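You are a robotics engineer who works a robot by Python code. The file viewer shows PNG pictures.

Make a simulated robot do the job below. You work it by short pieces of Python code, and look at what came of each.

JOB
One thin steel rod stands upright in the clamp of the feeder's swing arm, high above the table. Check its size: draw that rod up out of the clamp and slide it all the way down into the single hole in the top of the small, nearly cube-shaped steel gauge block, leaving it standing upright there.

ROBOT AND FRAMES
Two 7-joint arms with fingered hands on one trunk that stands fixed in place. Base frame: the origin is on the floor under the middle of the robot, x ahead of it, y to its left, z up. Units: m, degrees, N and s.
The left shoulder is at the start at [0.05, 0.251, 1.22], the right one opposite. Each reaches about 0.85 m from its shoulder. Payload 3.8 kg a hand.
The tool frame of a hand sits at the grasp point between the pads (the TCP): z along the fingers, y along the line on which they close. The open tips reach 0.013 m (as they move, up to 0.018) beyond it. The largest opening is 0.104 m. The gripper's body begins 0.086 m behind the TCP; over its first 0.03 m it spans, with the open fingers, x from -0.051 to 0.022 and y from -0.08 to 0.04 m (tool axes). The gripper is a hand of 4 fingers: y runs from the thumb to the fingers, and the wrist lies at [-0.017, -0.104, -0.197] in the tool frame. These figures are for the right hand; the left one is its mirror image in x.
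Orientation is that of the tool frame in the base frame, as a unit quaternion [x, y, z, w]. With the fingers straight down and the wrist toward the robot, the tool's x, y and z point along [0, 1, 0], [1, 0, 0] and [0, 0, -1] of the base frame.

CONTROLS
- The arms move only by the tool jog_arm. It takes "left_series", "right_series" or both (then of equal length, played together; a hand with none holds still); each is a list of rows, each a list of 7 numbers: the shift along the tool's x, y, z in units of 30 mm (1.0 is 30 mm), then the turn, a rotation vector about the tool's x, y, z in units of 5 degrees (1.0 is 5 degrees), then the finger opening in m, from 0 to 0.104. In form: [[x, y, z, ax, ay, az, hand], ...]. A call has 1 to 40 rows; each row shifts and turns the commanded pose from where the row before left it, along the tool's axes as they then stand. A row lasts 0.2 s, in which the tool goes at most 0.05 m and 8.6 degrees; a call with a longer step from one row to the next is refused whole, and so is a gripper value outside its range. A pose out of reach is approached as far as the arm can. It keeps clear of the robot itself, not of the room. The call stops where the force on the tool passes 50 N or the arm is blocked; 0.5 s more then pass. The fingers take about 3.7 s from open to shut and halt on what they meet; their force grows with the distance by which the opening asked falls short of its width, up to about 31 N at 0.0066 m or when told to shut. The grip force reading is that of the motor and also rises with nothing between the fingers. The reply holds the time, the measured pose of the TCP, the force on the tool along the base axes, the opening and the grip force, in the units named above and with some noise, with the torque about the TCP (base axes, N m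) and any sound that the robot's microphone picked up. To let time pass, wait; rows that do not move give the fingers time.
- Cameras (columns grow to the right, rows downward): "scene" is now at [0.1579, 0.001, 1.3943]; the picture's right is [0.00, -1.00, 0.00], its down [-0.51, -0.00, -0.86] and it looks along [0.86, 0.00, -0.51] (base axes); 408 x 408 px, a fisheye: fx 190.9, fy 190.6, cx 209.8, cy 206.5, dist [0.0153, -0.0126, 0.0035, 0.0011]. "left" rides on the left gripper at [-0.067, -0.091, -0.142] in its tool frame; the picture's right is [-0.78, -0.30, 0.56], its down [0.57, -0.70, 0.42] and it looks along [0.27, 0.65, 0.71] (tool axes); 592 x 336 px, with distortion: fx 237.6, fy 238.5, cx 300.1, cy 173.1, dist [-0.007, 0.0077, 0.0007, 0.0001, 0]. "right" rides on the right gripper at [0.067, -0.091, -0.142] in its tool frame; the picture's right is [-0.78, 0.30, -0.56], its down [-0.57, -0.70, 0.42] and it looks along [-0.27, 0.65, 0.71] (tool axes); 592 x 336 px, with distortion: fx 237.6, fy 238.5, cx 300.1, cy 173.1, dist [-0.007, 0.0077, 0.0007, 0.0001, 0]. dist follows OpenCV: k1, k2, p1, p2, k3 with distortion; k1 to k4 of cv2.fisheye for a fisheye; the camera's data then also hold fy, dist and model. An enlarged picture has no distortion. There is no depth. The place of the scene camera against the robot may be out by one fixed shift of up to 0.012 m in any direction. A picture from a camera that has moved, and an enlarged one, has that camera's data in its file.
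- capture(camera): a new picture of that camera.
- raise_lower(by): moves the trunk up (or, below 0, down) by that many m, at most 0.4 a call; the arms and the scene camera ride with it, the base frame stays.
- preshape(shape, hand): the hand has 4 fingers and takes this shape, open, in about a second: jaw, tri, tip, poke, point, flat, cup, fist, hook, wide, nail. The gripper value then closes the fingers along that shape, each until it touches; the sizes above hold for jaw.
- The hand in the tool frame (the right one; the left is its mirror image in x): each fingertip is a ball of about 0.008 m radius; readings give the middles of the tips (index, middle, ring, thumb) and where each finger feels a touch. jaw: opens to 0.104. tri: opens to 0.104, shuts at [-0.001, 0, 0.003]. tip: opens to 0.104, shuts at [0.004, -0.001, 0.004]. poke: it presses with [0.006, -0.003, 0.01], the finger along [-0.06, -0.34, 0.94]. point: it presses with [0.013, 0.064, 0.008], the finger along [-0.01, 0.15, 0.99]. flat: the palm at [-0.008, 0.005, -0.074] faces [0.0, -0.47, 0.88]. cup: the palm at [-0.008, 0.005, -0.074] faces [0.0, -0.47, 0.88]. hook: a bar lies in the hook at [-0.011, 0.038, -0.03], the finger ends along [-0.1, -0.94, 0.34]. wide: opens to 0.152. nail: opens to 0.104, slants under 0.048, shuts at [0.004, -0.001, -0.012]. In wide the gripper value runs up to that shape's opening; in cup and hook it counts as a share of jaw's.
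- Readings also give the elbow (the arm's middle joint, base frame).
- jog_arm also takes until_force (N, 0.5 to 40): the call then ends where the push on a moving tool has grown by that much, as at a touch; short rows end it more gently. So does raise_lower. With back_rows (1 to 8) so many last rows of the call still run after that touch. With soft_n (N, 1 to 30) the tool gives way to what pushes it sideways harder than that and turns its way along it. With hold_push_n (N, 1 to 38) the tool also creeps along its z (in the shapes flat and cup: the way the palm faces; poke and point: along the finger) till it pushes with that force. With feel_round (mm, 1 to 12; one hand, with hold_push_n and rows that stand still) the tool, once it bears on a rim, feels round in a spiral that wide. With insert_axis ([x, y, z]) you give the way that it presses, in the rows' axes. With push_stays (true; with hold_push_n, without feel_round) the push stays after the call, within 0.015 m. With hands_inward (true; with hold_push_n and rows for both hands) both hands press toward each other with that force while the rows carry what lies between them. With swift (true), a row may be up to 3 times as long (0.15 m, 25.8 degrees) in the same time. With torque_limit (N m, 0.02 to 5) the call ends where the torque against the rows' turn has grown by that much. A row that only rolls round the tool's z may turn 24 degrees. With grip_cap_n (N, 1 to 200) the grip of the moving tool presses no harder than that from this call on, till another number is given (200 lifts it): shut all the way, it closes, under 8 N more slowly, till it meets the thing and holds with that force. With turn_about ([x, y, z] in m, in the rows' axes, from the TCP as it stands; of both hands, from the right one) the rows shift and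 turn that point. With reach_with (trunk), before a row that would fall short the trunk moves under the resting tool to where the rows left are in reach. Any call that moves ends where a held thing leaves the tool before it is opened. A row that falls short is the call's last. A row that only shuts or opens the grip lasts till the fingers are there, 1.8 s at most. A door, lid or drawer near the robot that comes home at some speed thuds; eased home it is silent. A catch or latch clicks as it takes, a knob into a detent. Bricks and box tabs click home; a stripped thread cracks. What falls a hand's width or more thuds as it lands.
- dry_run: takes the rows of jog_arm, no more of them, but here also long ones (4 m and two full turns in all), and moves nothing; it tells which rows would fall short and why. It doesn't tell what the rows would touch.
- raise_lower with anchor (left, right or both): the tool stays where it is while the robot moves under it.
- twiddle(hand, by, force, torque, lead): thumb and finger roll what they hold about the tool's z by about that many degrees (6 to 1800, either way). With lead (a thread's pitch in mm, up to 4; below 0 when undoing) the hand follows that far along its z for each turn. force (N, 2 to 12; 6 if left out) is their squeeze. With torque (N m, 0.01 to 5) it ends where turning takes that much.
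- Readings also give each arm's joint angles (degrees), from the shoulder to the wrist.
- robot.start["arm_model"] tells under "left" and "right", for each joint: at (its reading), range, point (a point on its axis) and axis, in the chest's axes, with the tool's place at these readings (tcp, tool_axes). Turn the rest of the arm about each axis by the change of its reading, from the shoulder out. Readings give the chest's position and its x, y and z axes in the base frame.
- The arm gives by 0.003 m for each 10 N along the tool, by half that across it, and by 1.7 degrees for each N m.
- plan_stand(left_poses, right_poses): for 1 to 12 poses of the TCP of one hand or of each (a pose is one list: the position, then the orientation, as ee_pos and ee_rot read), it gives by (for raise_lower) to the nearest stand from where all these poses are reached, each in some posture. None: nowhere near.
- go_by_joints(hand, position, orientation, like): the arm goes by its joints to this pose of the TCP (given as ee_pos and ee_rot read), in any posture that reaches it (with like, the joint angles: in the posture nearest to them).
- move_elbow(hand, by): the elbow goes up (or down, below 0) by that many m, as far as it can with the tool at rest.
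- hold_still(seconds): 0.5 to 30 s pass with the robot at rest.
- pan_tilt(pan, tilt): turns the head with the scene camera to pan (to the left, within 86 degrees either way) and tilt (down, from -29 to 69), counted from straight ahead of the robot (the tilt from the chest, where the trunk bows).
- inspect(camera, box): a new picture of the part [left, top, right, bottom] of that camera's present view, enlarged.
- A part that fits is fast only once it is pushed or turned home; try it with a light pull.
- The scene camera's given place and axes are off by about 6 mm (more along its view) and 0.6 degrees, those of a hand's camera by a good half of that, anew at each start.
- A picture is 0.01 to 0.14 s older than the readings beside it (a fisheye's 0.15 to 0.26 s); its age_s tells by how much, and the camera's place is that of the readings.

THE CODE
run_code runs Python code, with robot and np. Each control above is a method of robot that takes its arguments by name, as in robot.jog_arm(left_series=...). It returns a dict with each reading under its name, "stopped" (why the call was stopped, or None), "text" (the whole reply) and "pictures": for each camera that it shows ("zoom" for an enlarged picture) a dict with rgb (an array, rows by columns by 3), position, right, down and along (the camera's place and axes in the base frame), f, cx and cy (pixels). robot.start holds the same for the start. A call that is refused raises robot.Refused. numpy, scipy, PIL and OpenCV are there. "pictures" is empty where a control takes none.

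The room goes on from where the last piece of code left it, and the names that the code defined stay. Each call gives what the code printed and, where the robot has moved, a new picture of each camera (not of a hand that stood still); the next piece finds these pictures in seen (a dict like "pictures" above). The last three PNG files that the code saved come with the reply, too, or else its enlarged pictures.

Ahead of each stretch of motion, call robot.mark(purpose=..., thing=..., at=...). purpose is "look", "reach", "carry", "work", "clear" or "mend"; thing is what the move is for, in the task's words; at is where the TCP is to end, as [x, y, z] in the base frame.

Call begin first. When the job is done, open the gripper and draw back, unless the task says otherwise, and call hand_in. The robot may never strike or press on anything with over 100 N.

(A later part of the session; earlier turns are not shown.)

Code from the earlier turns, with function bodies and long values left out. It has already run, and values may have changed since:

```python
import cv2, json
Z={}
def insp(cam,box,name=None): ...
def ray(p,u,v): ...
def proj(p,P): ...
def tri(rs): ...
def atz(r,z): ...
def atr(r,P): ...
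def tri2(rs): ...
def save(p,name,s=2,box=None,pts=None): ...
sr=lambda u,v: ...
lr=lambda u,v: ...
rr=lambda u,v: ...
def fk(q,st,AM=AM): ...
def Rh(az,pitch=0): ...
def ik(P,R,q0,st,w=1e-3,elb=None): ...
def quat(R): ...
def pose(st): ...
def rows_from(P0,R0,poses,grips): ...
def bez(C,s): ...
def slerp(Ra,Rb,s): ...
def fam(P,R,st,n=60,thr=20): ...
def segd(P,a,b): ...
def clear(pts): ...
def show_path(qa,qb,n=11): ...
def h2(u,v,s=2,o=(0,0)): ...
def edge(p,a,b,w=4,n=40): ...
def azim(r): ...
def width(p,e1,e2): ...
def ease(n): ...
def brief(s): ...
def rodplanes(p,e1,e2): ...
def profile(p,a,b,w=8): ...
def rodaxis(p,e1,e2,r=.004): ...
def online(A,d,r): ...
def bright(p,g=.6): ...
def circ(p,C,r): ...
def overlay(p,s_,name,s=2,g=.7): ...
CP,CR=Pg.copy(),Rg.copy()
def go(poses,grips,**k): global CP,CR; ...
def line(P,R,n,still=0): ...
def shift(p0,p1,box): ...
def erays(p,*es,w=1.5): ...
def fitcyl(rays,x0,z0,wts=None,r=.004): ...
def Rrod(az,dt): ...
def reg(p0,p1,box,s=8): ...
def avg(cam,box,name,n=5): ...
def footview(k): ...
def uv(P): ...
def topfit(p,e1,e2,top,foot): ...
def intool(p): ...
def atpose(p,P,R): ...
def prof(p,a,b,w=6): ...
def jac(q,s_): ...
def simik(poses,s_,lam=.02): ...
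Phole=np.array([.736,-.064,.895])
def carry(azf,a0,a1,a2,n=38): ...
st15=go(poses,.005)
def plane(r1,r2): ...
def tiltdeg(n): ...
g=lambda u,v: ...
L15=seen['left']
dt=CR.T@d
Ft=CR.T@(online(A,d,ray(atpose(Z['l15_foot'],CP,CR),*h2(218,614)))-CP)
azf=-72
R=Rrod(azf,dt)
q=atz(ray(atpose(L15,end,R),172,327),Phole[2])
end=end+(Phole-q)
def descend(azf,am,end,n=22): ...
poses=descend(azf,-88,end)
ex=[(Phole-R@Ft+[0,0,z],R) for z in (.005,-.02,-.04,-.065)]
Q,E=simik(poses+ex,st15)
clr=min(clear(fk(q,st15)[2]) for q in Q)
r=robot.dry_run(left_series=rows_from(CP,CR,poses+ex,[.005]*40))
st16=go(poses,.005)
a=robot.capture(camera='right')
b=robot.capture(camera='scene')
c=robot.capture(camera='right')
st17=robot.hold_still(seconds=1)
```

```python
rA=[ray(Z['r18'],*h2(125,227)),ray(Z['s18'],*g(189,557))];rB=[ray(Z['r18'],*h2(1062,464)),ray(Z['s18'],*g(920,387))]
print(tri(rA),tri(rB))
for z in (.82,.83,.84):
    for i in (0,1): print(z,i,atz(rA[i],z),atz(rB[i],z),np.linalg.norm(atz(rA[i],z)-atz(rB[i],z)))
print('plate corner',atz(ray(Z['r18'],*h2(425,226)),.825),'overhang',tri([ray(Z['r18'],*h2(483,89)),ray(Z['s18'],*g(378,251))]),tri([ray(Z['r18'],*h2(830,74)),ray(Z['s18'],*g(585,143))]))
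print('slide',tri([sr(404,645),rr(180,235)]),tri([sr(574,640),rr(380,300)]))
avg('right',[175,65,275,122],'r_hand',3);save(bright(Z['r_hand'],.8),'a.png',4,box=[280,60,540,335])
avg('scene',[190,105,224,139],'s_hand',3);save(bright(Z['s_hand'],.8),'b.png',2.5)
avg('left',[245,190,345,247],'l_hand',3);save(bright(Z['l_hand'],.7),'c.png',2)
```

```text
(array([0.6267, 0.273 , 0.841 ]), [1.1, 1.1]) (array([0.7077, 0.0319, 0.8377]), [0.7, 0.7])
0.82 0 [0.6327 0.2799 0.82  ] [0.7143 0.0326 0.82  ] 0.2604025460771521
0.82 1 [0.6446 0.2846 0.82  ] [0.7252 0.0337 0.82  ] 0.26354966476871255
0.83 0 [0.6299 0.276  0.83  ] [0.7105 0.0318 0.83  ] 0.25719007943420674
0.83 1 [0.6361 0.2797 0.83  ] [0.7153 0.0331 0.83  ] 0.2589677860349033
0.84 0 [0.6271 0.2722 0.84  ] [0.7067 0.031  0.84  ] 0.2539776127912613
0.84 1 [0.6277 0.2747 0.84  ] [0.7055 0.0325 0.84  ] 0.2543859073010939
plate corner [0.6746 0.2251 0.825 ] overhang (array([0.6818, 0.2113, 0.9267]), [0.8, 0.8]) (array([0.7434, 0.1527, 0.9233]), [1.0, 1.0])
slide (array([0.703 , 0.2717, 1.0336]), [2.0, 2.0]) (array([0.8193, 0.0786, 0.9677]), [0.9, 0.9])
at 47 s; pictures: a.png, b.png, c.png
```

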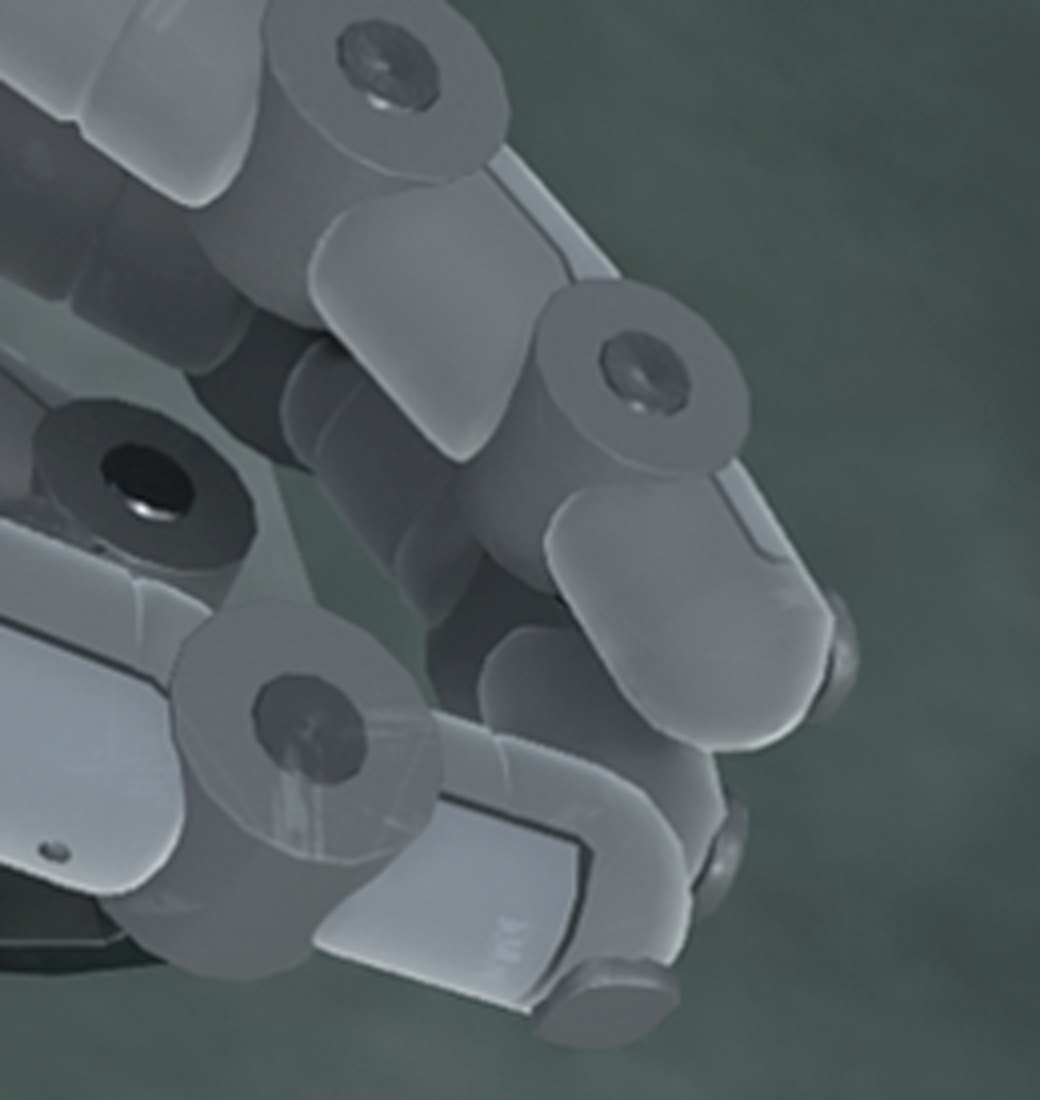

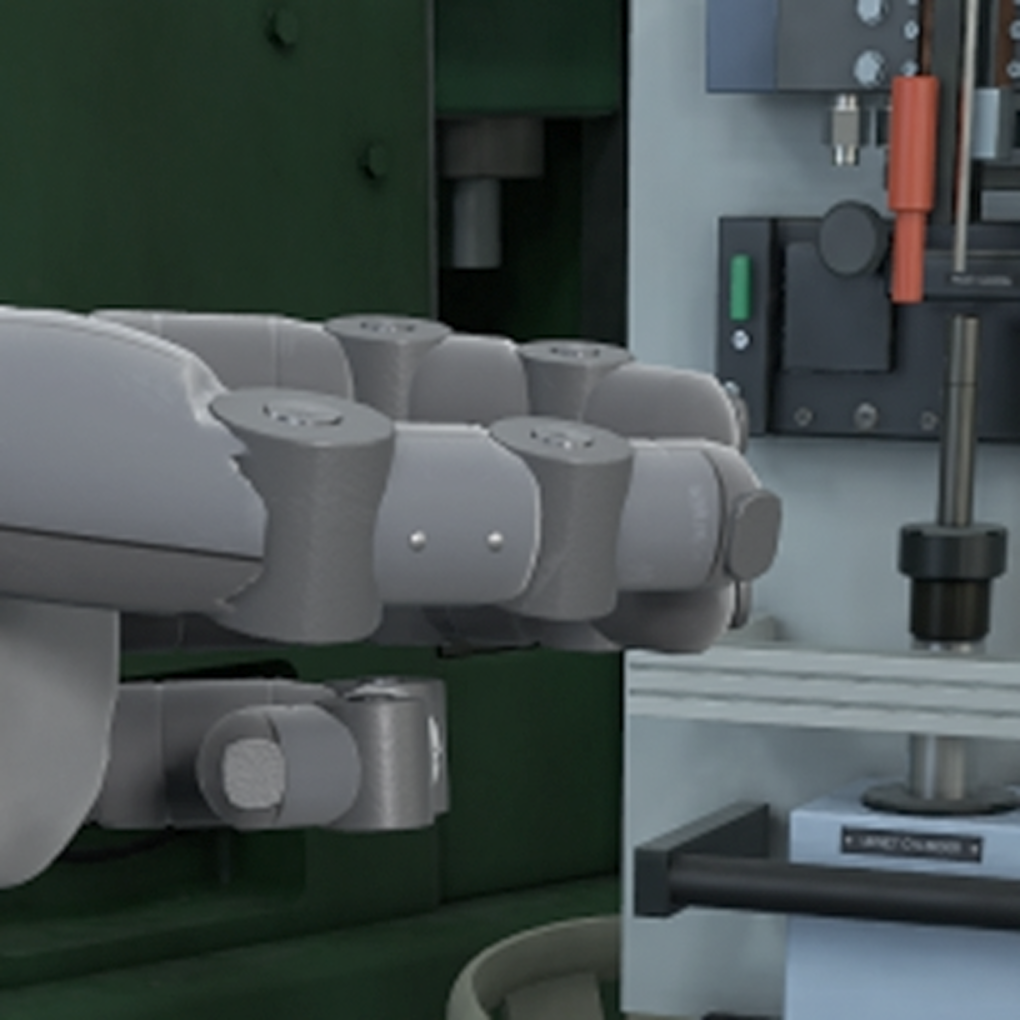

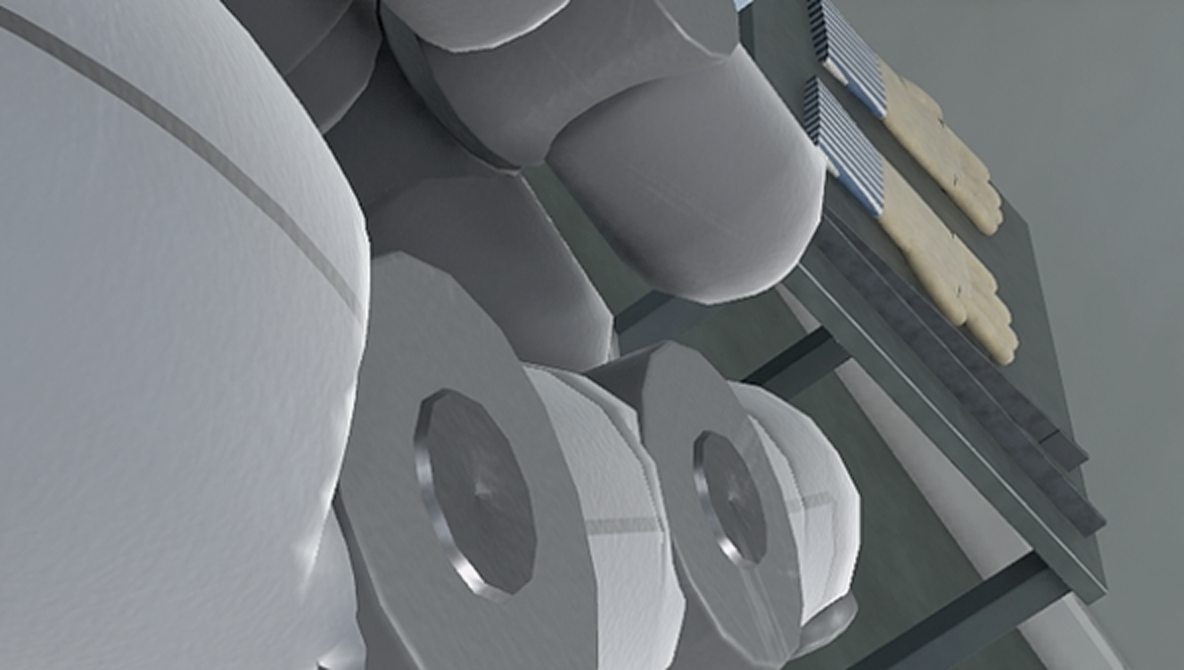

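```python
CP,CR=pose(st17)
EA=np.array([.6275,.274,.839]);EB=np.array([.7075,.032,.839]);ax=(EA-EB)/np.linalg.norm(EA-EB)
azr=np.degrees(np.arctan2(-ax[1],-ax[0]));print(azr)
Rp=Rh(azr,90);print(Rp)
G=EB+ax*.045;print(G)
pre=G+[0,0,.05]-Rp[:,1]*.005
ss=ease(24)
poses=[(bez([CP,[.69,.02,1.15],[.675,.06,.98],pre],s),slerp(CR,Rp,min(1,s*1.15))) for s in ss]
pick=[(G+[0,0,z],Rp) for z in (.03,.01,-.005)]
piv=[(G+[0,0,.205*np.sin(np.radians(t))]-ax*.06*(t/90)**2,Rh(azr,90-t)) for t in np.linspace(0,90,25)]
ins=[(np.array([.736,-.064,z]),Rh(azr)) for z in (1.12,1.08,1.04)]
mid=[(piv[-1][0]+(ins[0][0]-piv[-1][0])*s,Rh(azr)) for s in (.25,.5,.75)]
Q,E=simik(poses+pick+piv+mid+ins,st17)
for q,e in list(zip(Q,E))[::2]: print(q.round(0),round(e,4),fk(q,st17)[2][3].round(2),fk(q,st17)[2][5].round(2),clear(fk(q,st17)[2]))
print(robot.dry_run(left_series=rows_from(CP,CR,poses[1::2]+pick+piv[2::2]+mid+ins,[.02]*40))['text'])
```

```text
-71.70722403543495
[[-0.3139  0.9495  0.    ]
 [ 0.9495  0.3139 -0.    ]
 [-0.      0.     -1.    ]]
[0.6934 0.0747 0.839 ]
[108.  26. -93.  71. -72.   7. -98.] 0.0 [0.34 0.37 1.29] [0.57 0.18 1.33] 0.101
[109.  27. -95.  72. -73.   7. -96.] 0.0 [0.34 0.37 1.3 ] [0.57 0.18 1.33] 0.099
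[ 113.   27. -103.   74.  -76.    6.  -93.] 0.0 [0.34 0.37 1.31] [0.57 0.18 1.32] 0.096
[ 118.   27. -114.   77.  -80.    6.  -86.] 0.0 [0.33 0.37 1.33] [0.56 0.18 1.3 ] 0.095
[ 122.   24. -125.   80.  -87.    7.  -78.] 0.0001 [0.33 0.36 1.35] [0.56 0.18 1.28] 0.101
[ 123.   21. -130.   81.  -94.   13.  -73.] 0.0 [0.33 0.34 1.35] [0.55 0.17 1.26] 0.11
[ 120.   18. -131.   80.  -98.   22.  -75.] 0.0 [0.34 0.33 1.34] [0.55 0.15 1.23] 0.12
[ 116.   13. -132.   76. -100.   32.  -78.] 0.0 [0.35 0.3  1.32] [0.56 0.12 1.2 ] 0.133
[ 111.    7. -132.   70. -100.   42.  -83.] 0.0 [0.36 0.27 1.29] [0.56 0.09 1.17] 0.159
[ 105.    2. -131.   61. -101.   51.  -89.] 0.0 [0.37 0.24 1.26] [0.57 0.06 1.14] 0.196
[ 101.    0. -130.   57. -103.   53.  -91.] 0.0 [0.37 0.23 1.24] [0.58 0.05 1.11] 0.214
[  98.    0. -129.   55. -105.   52.  -91.] 0.0 [0.37 0.23 1.22] [0.58 0.05 1.09] 0.223
[  97.    0. -128.   54. -106.   52.  -92.] 0.0 [0.37 0.23 1.22] [0.58 0.06 1.09] 0.227
[  91.   -2. -128.   46. -108.   50.  -93.] 0.0 [0.37 0.22 1.18] [0.58 0.06 1.05] 0.259
[  89.   -2. -128.   44. -109.   49.  -94.] 0.0 [0.37 0.21 1.17] [0.58 0.06 1.04] 0.268
[  94.    4. -127.   56. -112.   45.  -85.] 0.0 [0.37 0.25 1.2 ] [0.58 0.08 1.06] 0.224
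[  97.   10. -125.   64. -116.   41.  -78.] 0.0 [0.37 0.28 1.22] [0.57 0.1  1.08] 0.193
[  99.   15. -124.   70. -121.   37.  -71.] 0.0 [0.37 0.31 1.23] [0.56 0.12 1.1 ] 0.172
[ 100.   19. -121.   74. -126.   33.  -65.] 0.0 [0.36 0.33 1.23] [0.56 0.14 1.11] 0.162
[  99.   23. -117.   77. -133.   30.  -59.] 0.0 [0.36 0.35 1.23] [0.55 0.16 1.11] 0.16
[  96.   27. -113.   79. -140.   27.  -53.] 0.0 [0.35 0.37 1.22] [0.55 0.17 1.11] 0.164
[  92.   29. -106.   81. -147.   24.  -48.] 0.0 [0.34 0.38 1.2 ] [0.54 0.18 1.11] 0.178
[  85.   31.  -96.   81. -154.   22.  -46.] 0.0001 [0.34 0.39 1.17] [0.54 0.19 1.1 ] 0.206
[  76.   31.  -84.   80. -158.   20.  -47.] 0.0001 [0.33 0.39 1.13] [0.54 0.19 1.09] 0.245
[  66.   28.  -70.   78. -160.   16.  -53.] 0.0001 [0.31 0.38 1.09] [0.54 0.19 1.07] 0.29
[  57.   24.  -58.   76. -158.   12.  -62.] 0.0001 [0.3  0.36 1.05] [0.54 0.18 1.05] 0.328
[  52.   18.  -50.   71. -153.    5.  -72.] 0.0 [0.29 0.33 1.02] [0.55 0.17 1.03] 0.352
[  55.   11.  -47.   69. -151.   11.  -78.] 0.0 [0.31 0.29 1.03] [0.56 0.13 1.07] 0.353
[  59.    4.  -43.   64. -151.   15.  -83.] 0.0001 [0.33 0.25 1.05] [0.57 0.09 1.11] 0.351
[  56.    3.  -48.   54. -146.    2.  -87.] 0.0 [0.32 0.24 1.04] [0.57 0.09 1.03] 0.366
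every row is in reach
left fingertips at the last pose, as now bent (base frame): [[0.748, -0.065, 1.049], [0.747, -0.065, 1.03], [0.713, -0.016, 1.011], [0.727, -0.071, 1.041]]
at 47 s; pictures: scene
```

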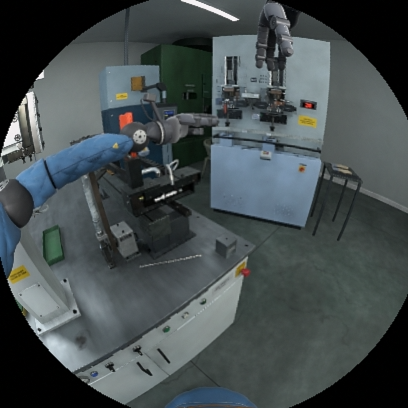

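```python
robot.mark(purpose='mend',thing='steel rod',at=G.tolist())
s=robot.preshape(shape='nail',hand='left')
st19=go(poses,np.maximum(.02,np.linspace(.1,-.01,24)));brief(st19)
L19=robot.capture(camera='left')['pictures']['left'];save(L19,'a.png',2,pts=proj(L19,[EA,EB,G]))
insp('scene',[165,215,225,275],'s19');save(Z['s19'],'b.png',2.5)
insp('right',[110,160,240,234],'r19');save(Z['r19'],'c.png',2)
```

```text
stopped None t 53.9
  left_ee_pos: [0.6889, 0.0721, 0.8892]
  left_ee_rot: [0.587, 0.81, 0.0, 0.002]
  left_contact_force: [0.2, 0.1, -0.2]
  left_moment: [0.04, 0.0, 0.04]
  left_gripper_width: 0.0207
  left_grasp_force: 0.2
  left_fingertips: [[-0.009, 0.0164, -0.0119], [0.0113, -0.005, -0.0457], [0.0299, -0.0072, -0.0538], [-0.001, -0.0193, -0.0135]]
  left_joint angles: [93.8, 2.2, -120.1, 53.0, -112.7, 55.9, -93.8]
  left_elbow: [0.3738, 0.2344, 1.202]
  left joints allow a turn about the tool's z of: [50.0, -30.0]
  chest position: [0.0344, 0.0011, 1.2222]
at 54 s; pictures: scene, left, a.png, b.png, c.png
```

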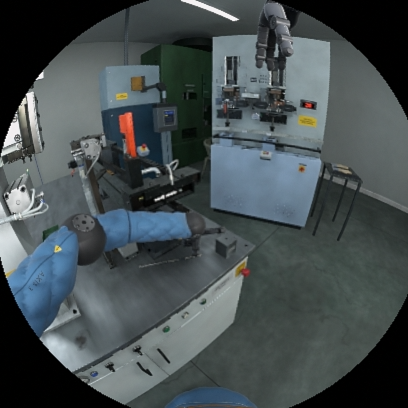

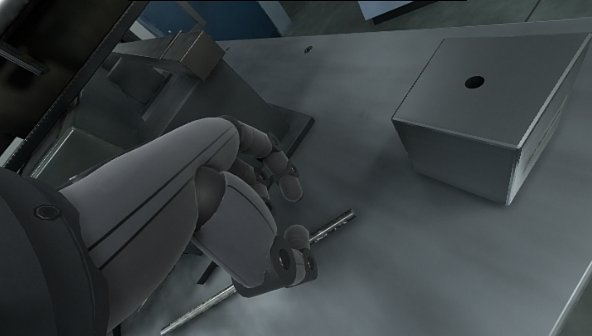

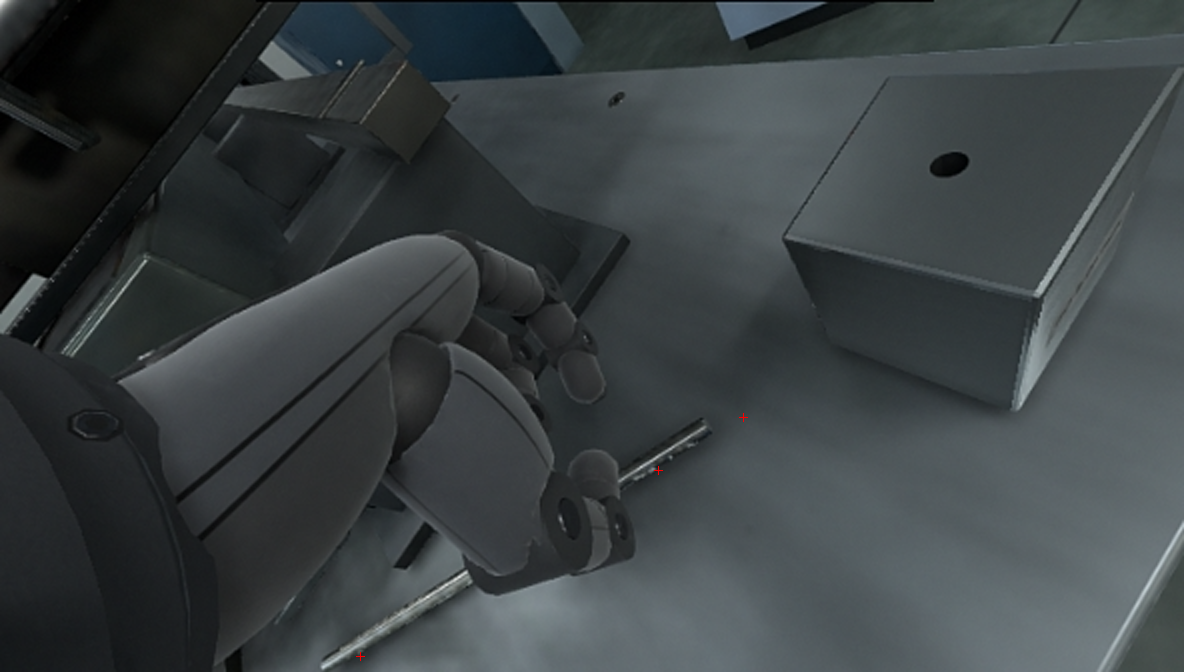

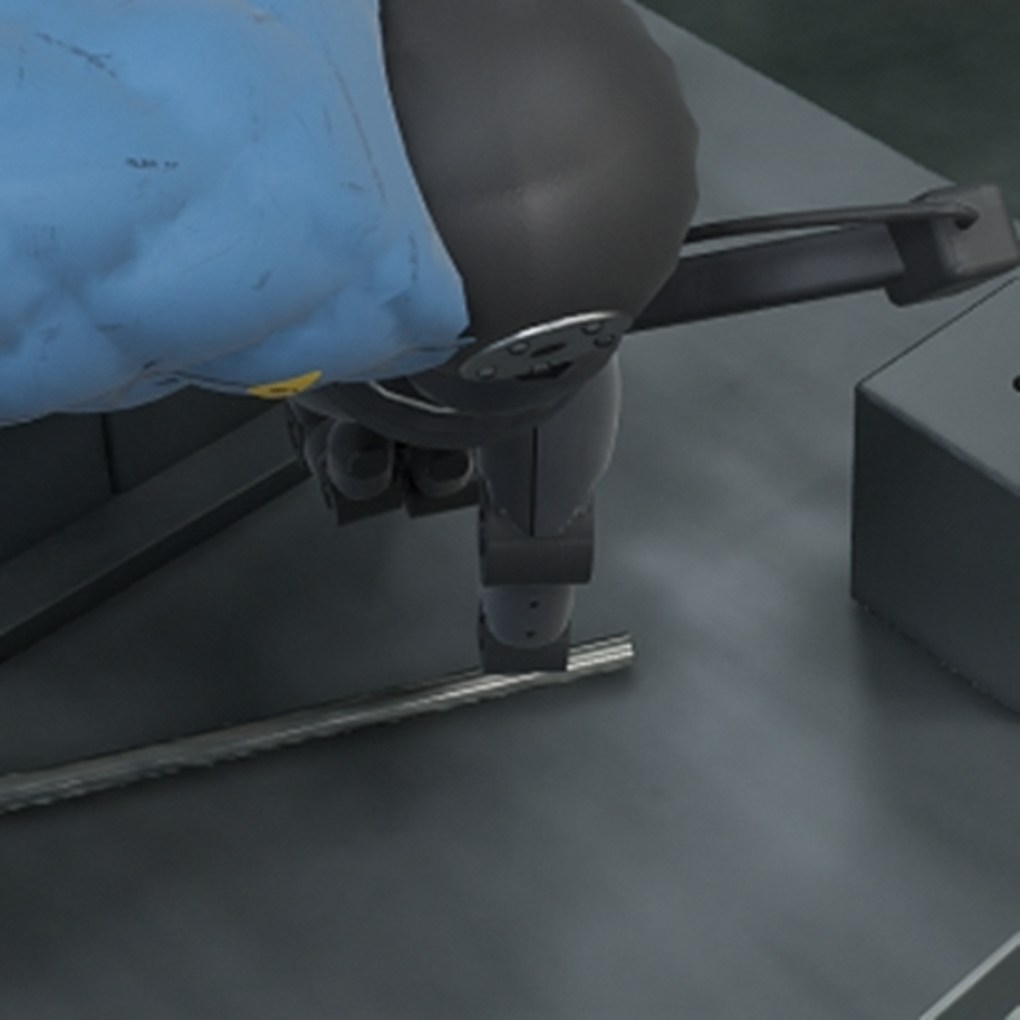

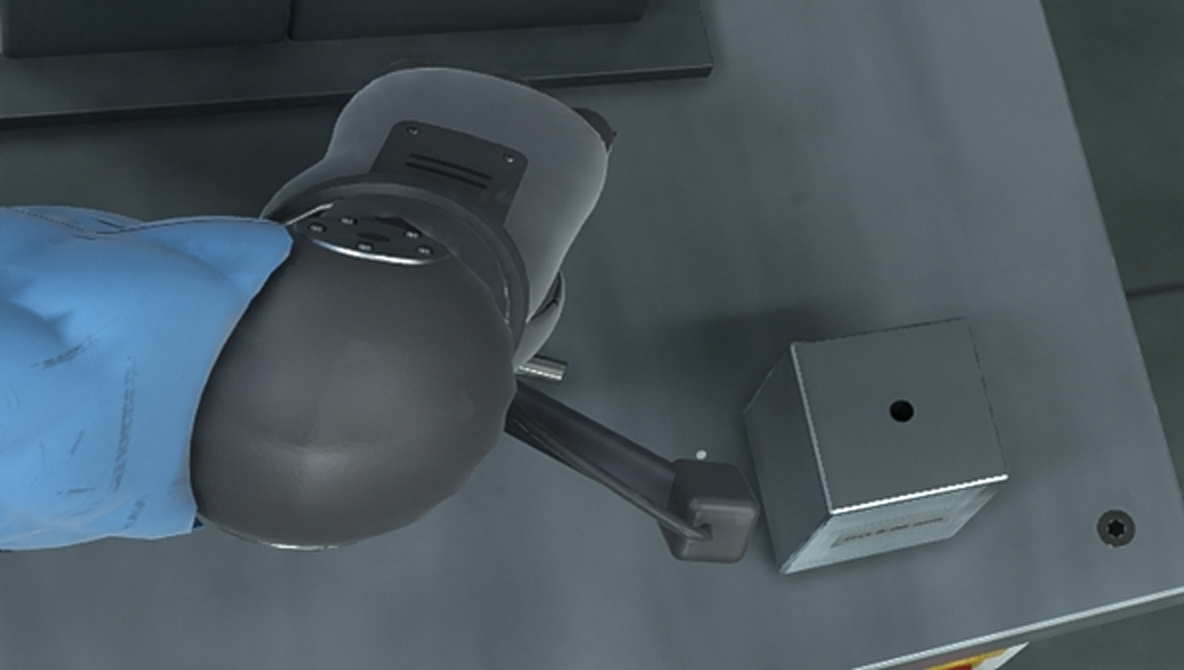

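```python
avg('left',[265,185,365,242],'l19_B',3);avg('left',[140,279,240,336],'l19_A',3);avg('left',[380,20,592,215],'l19_blk',3);avg('left',[425,55,525,112],'l19_hole',3)
save(np.vstack([bright(Z['l19_B']),bright(Z['l19_A'])[170:]]),'a.png',2);save(bright(Z['l19_blk']),'b.png',2);save(bright(Z['l19_hole']),'c.png',2)
```

```text
at 54 s; pictures: a.png, b.png, c.png
```

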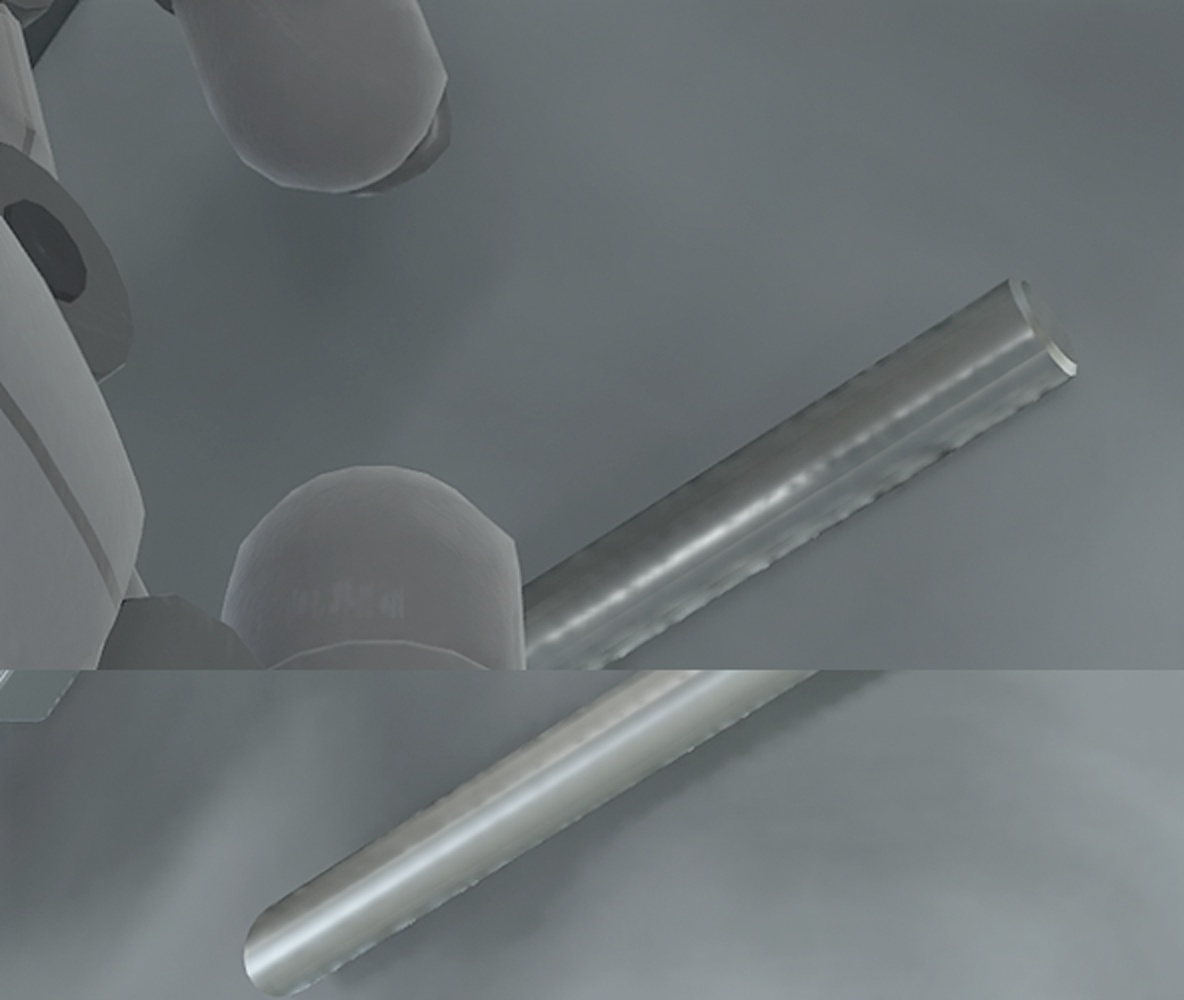

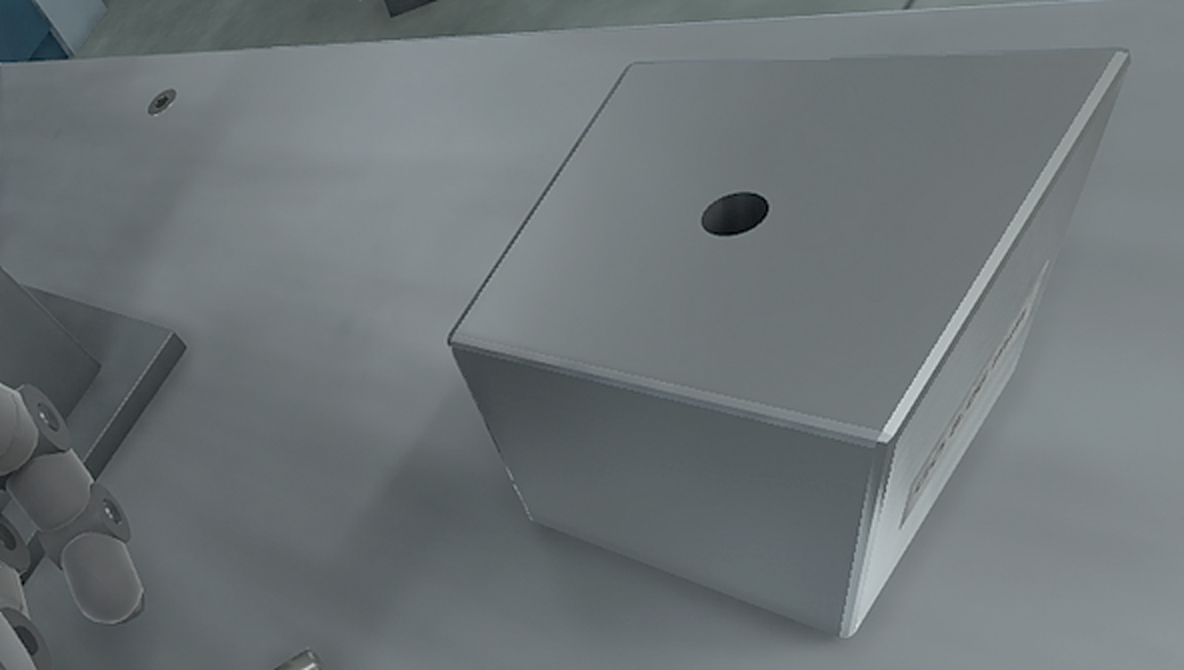

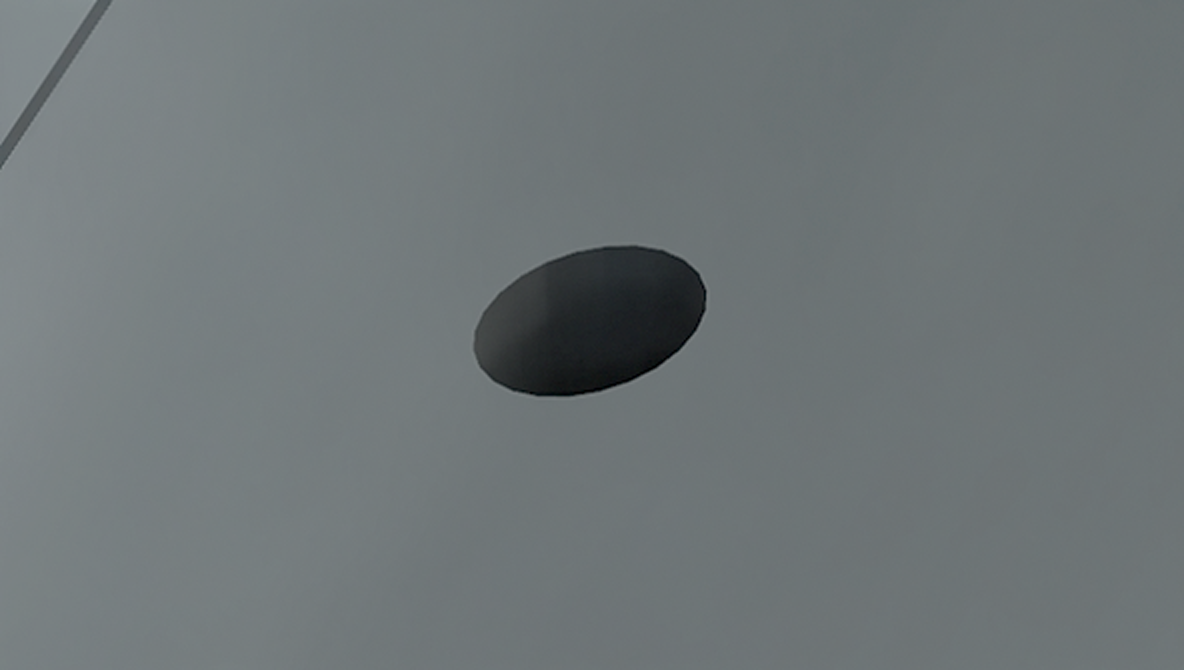

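```python
pB,pA,pK,pH=[atpose(Z[k],CP,CR) for k in ('l19_B','l19_A','l19_blk','l19_hole')]
for p,k in zip((pB,pA,pK,pH),('l19_B','l19_A','l19_blk','l19_hole')):
    for a in ('right','down','along'): p[a]=Z[k][a]
print(pB['position'],Z['l19_B']['position'])
rb=ray(pB,*h2(1049,324));ra_=ray(pA,*h2(284,948-670+340))
for z in (.835,.84,.845,.85):
    print(z,atz(ra_,z),atz(rb,z),np.linalg.norm(atz(ra_,z)-atz(rb,z)),'dia',np.linalg.norm(np.cross(ray(pB,*h2(1008,280))[1],ray(pB,*h2(1074,377))[1]))*np.linalg.norm(atz(rb,z)-rb[0]))
gray=pH['rgb'].mean(2);bg=np.median(gray);m=(gray<bg*.8).astype(np.uint8);m[:,:100]=0
cs,_=cv2.findContours(cv2.resize((cv2.resize(gray,None,fx=4,fy=4,interpolation=cv2.INTER_CUBIC)<bg*.7).astype(np.uint8),None,fx=1,fy=1),cv2.RETR_EXTERNAL,cv2.CHAIN_APPROX_NONE);c=max(cs,key=cv2.contourArea)[:,0,:]
for z in (.90,.905,.91,.915):
    Q=np.array([atz(ray(pK,*h2(*q)),z) for q in [(447,342),(630,62),(1131,47),(886,441)]])
    W=np.array([atz(ray(pH,*h2(*q,4)),z) for q in c[::5]]);x=np.linalg.lstsq(np.c_[2*W[:,:2],np.ones(len(W))],(W[:,:2]**2).sum(1),rcond=None)[0]
    print(z,np.linalg.norm(Q-np.roll(Q,1,0),axis=1),Q.mean(0),'hole',x[:2],2*np.sqrt(x[2]+x[:2]@x[:2]),'base z',atr(ray(pK,*h2(847,639)),Q[3])[2],atr(ray(pK,*h2(532,521)),Q[0])[2])
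print(tri([ray(pH,*h2(590,320)),ray(Z['l_blk'],257,137)]),tri([ray(pH,*h2(590,320)),ray(Z['r_blk'],292.5,144.5)]))
```

```text
[ 0.6234 -0.019   1.0305] [ 0.6261 -0.0194  1.0316]
0.835 [0.6215 0.31   0.835 ] [0.7062 0.0493 0.835 ] 0.2741300976875359 dia 0.00870280454451103
0.84 [0.6216 0.3016 0.84  ] [0.704  0.0475 0.84  ] 0.26712016784234127 dia 0.008480260395480738
0.845 [0.6216 0.2932 0.845 ] [0.7019 0.0458 0.845 ] 0.2601102379971467 dia 0.008257716246450445
0.85 [0.6217 0.2848 0.85  ] [0.6998 0.044  0.85  ] 0.25310030815195195 dia 0.008035172097420152
0.9 [0.0669 0.068  0.0675 0.0674] [ 0.7357 -0.0572  0.9   ] hole [ 0.7362 -0.0574] 0.009131071609778434 base z 0.8184201847595748 0.8202088446476942
0.905 [0.0643 0.0654 0.0649 0.0648] [ 0.7314 -0.0557  0.905 ] hole [ 0.7319 -0.0559] 0.008781302111185114 base z 0.8265451335374903 0.8282652780641195
0.91 [0.0618 0.0628 0.0623 0.0622] [ 0.7271 -0.0543  0.91  ] hole [ 0.7276 -0.0545] 0.008431532612791974 base z 0.8346700823154058 0.8363217114805451
0.915 [0.0592 0.0602 0.0598 0.0597] [ 0.7228 -0.0528  0.915 ] hole [ 0.7232 -0.053 ] 0.008081763114020559 base z 0.8427950310933213 0.8443781448969705
(array([ 0.7236, -0.0524,  0.9141]), [0.9, 0.9]) (array([ 0.7368, -0.0623,  0.8958]), [4.5, 4.5])
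at 54 s; pictures: none, as the robot has not moved
```

```python
Phole=np.array([.7245,-.0532,.915]);ZT=.8455
EA=np.array([.6222,.2848,.85]);EB=np.array([.7003,.044,.85]);ax=(EA-EB)/np.linalg.norm(EA-EB)
azr=np.degrees(np.arctan2(-ax[1],-ax[0]));Rp=Rh(azr,90)
G=EB+ax*.055;T=G-Rp@[-.005,-.0014,0];T[2]=.852
poses=[(bez([CP,T+[0,0,.02],T],s),slerp(CR,Rp,s)) for s in ease(7)]
robot.mark(purpose='mend',thing='steel rod',at=[T[0],T[1],.842])
s=go(poses,.02)
poses=[(T-[0,0,z],Rp) for z in np.arange(.001,.0171,.001)]
st20=go(poses,.02,until_force=2);brief(st20)
avg('left',[250,180,350,237],'l20',3);overlay(Z['l20'],st20,'a.png',g=.6)
avg('left',[120,279,220,336],'l20_A',3);save(bright(Z['l20_A']),'b.png',2)
```

```text
stopped stopped in row 9 (left hand): the force on the tool changed by as much as was asked; the commanded pose now lies on the row's line, as far along as the tool got t 57.8
  left_ee_pos: [0.684, 0.1002, 0.8463]
  left_ee_rot: [0.587, 0.81, -0.001, 0.003]
  left_contact_force: [0.0, -0.4, -0.4]
  left_moment: [-0.02, 0.01, 0.04]
  left_gripper_width: 0.0198
  left_grasp_force: 0.1
  left_fingertips: [[-0.0098, 0.0157, -0.0125], [0.0113, -0.005, -0.0457], [0.0299, -0.0072, -0.0538], [-0.001, -0.0193, -0.0135]]
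  left_joint angles: [88.8, 6.1, -118.7, 54.3, -119.4, 53.5, -91.9]
  left_elbow: [0.3708, 0.258, 1.1739]
  left joints allow a turn about the tool's z of: [40.0, -30.0]
  chest position: [0.0344, 0.0012, 1.2221]
  stopped in row 9 (left hand): the force on the tool changed by as much as was asked; the commanded pose now lies on the row's line, as far along as the tool got
at 58 s; pictures: scene, left, a.png, b.png
```

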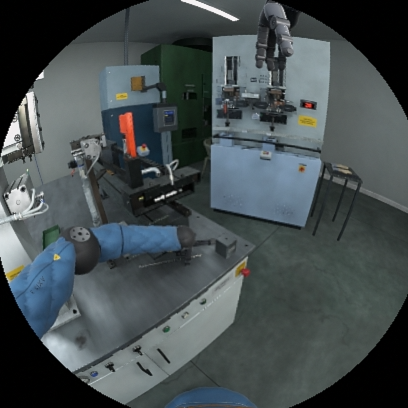

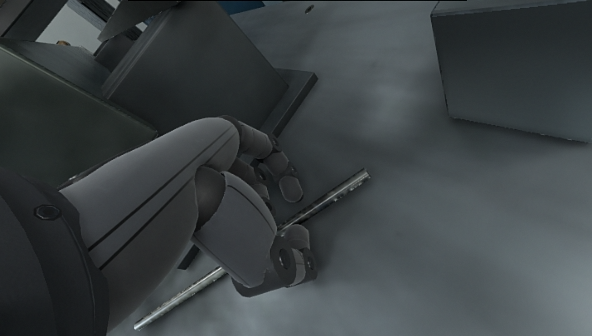

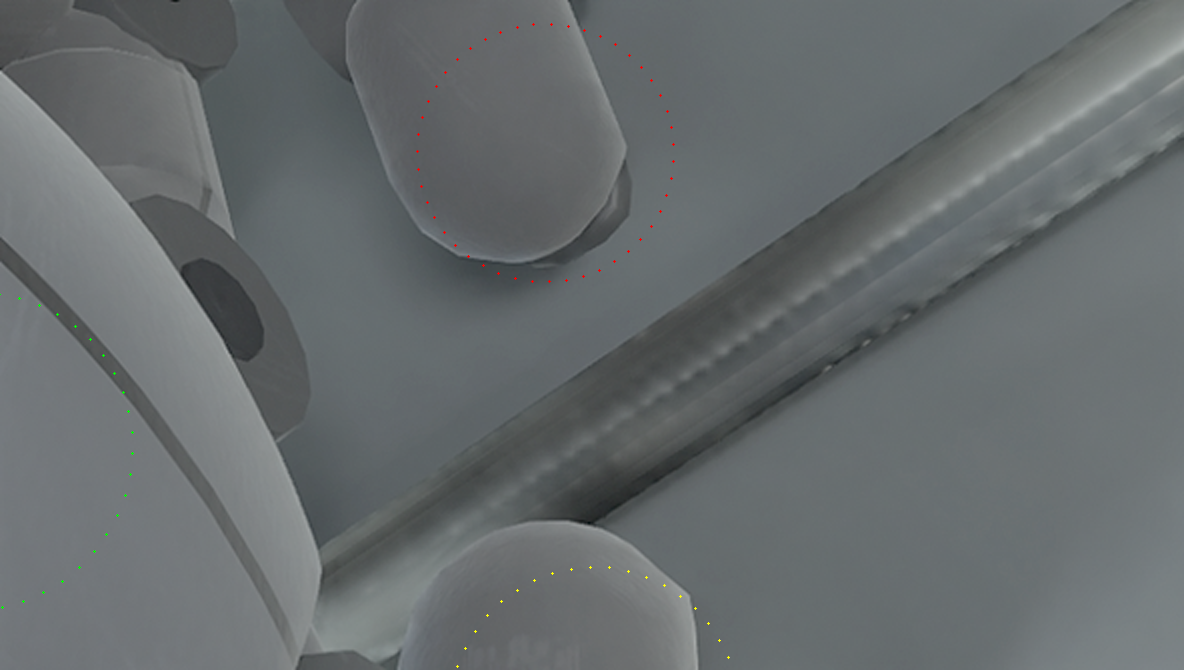

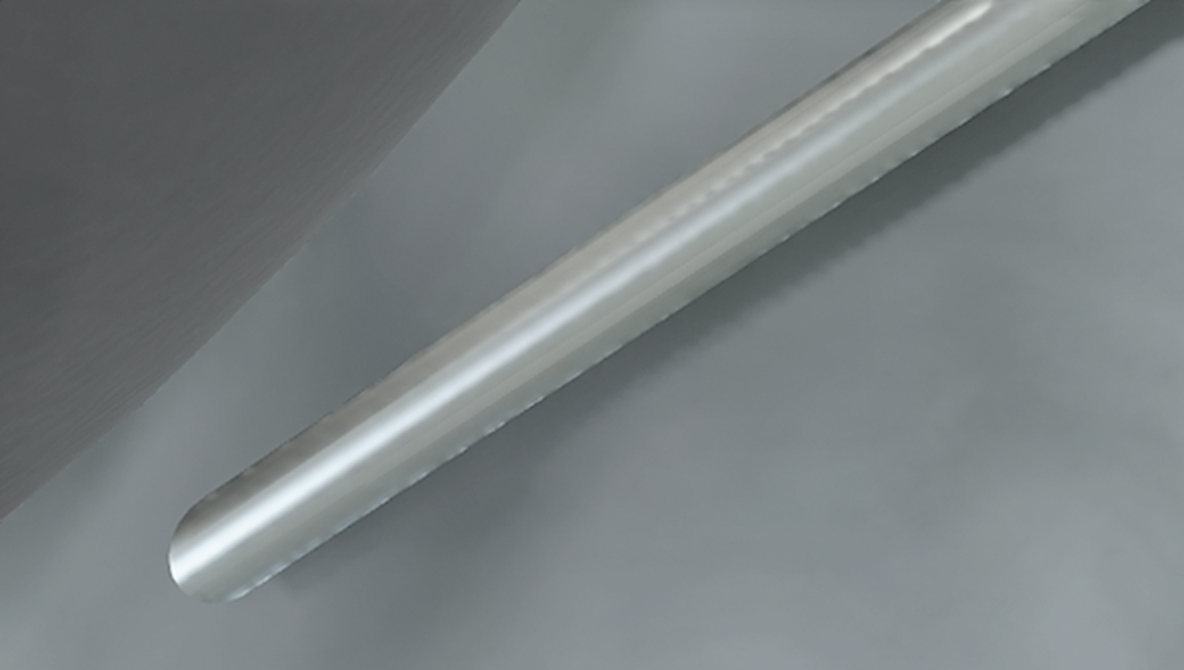

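```python
avg('left',[300,150,400,207],'l20_B',3);save(bright(Z['l20_B']),'a.png',2)
def toolray(k,u,v): return ray(intool(Z[k]),*h2(u,v))
e=erays(intool(Z['l20']),(h2(1100,23),h2(340,538)),(h2(1170,144),h2(620,508)))
fa=toolray('l20_A',222,548)
for z in (-.002,-.004,-.006,-.008):
    W=np.array([atz(r,z) for r in e]);print(z,(W[0]+W[2])/2,(W[1]+W[3])/2,atz(fa,z))
N0,N1=plane(*e[:2]),plane(*e[2:]);print('dist',.008/np.linalg.norm(np.cross(N0,N1)))
```

```text
-0.002 [-0.0425  0.0001 -0.002 ] [ 0.0082  0.0003 -0.002 ] [ 0.1997  0.0016 -0.002 ]
-0.004 [-0.0429 -0.0012 -0.004 ] [ 0.0071 -0.001  -0.004 ] [ 0.1959  0.0002 -0.004 ]
-0.006 [-0.0432 -0.0025 -0.006 ] [ 0.006  -0.0024 -0.006 ] [ 0.1921 -0.0011 -0.006 ]
-0.008 [-0.0436 -0.0038 -0.008 ] [ 0.005  -0.0037 -0.008 ] [ 0.1882 -0.0024 -0.008 ]
dist 0.16641512716607984
at 58 s; pictures: a.png
```

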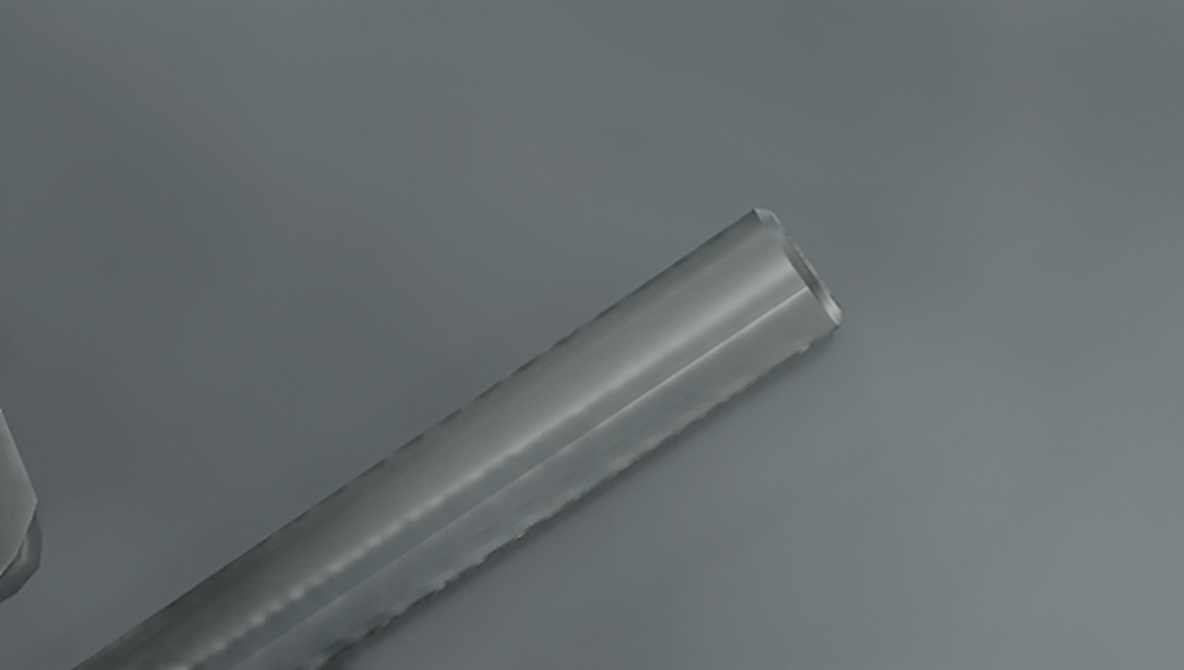

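```python
robot.mark(purpose='mend',thing='steel rod',at=[CP[0],CP[1],.843])
s=robot.jog_arm(left_series=[[0,0,0,0,0,0,.02]]*4,hold_push_n=3);brief(s)
st21=robot.jog_arm(left_series=[[0,0,0,0,0,0,0.0]]*4,hold_push_n=3,grip_cap_n=5);brief(st21)
CP,CR=pose(st21)
avg('left',[250,180,350,237],'l21',3);save(bright(Z['l21'],.55),'a.png',2)
avg('left',[120,279,220,336],'l21_A',3);save(bright(Z['l21_A']),'b.png',2)
```

```text
stopped None t 58.9
  left_ee_pos: [0.684, 0.1003, 0.8458]
  left_ee_rot: [0.586, 0.811, 0.0, 0.002]
  left_contact_force: [0.0, 0.6, 3.3]
  left_mean force: [-0.47, -0.06, 2.61]
  left_moment: [-0.02, -0.03, 0.03]
  left_gripper_width: 0.0212
  left_grasp_force: 0.0
  left_fingertips: [[-0.0092, 0.0165, -0.012], [0.0113, -0.005, -0.0457], [0.0299, -0.0072, -0.0538], [-0.0012, -0.019, -0.0146]]
  left_touch: [[-0.009, 0.0169, -0.0054], -, -, [-0.0064, -0.0142, -0.0053]]
  left_joint angles: [88.6, 6.0, -118.8, 54.2, -119.6, 53.4, -91.7]
  left_elbow: [0.37, 0.2575, 1.1712]
  left joints allow a turn about the tool's z of: [40.0, -30.0]
  chest position: [0.0341, 0.0013, 1.2222]
stopped None t 60.8
  left_ee_pos: [0.6835, 0.1005, 0.846]
  left_ee_rot: [0.586, 0.811, -0.001, 0.002]
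  left_contact_force: [0.0, -0.4, 2.0]
  left_mean force: [0.15, -0.75, 2.76]
  left_moment: [0.01, 0.0, 0.06]
  left_gripper_width: 0.0042
  left_grasp_force: 4.8
  left_fingertips: [[-0.0077, 0.007, -0.0124], [0.0107, -0.0022, -0.054], [0.0308, -0.0069, -0.0615], [-0.0014, -0.0127, -0.0141]]
  left_touch: [[-0.0078, 0.0009, -0.0097], -, -, [-0.0005, -0.0072, -0.0093]]
  left_joint angles: [88.7, 6.1, -118.8, 54.4, -119.6, 53.4, -91.6]
  left_elbow: [0.37, 0.2575, 1.1712]
  left joints allow a turn about the tool's z of: [40.0, -30.0]
  chest position: [0.034, 0.0011, 1.2222]
at 61 s; pictures: scene, left, a.png, b.png
```

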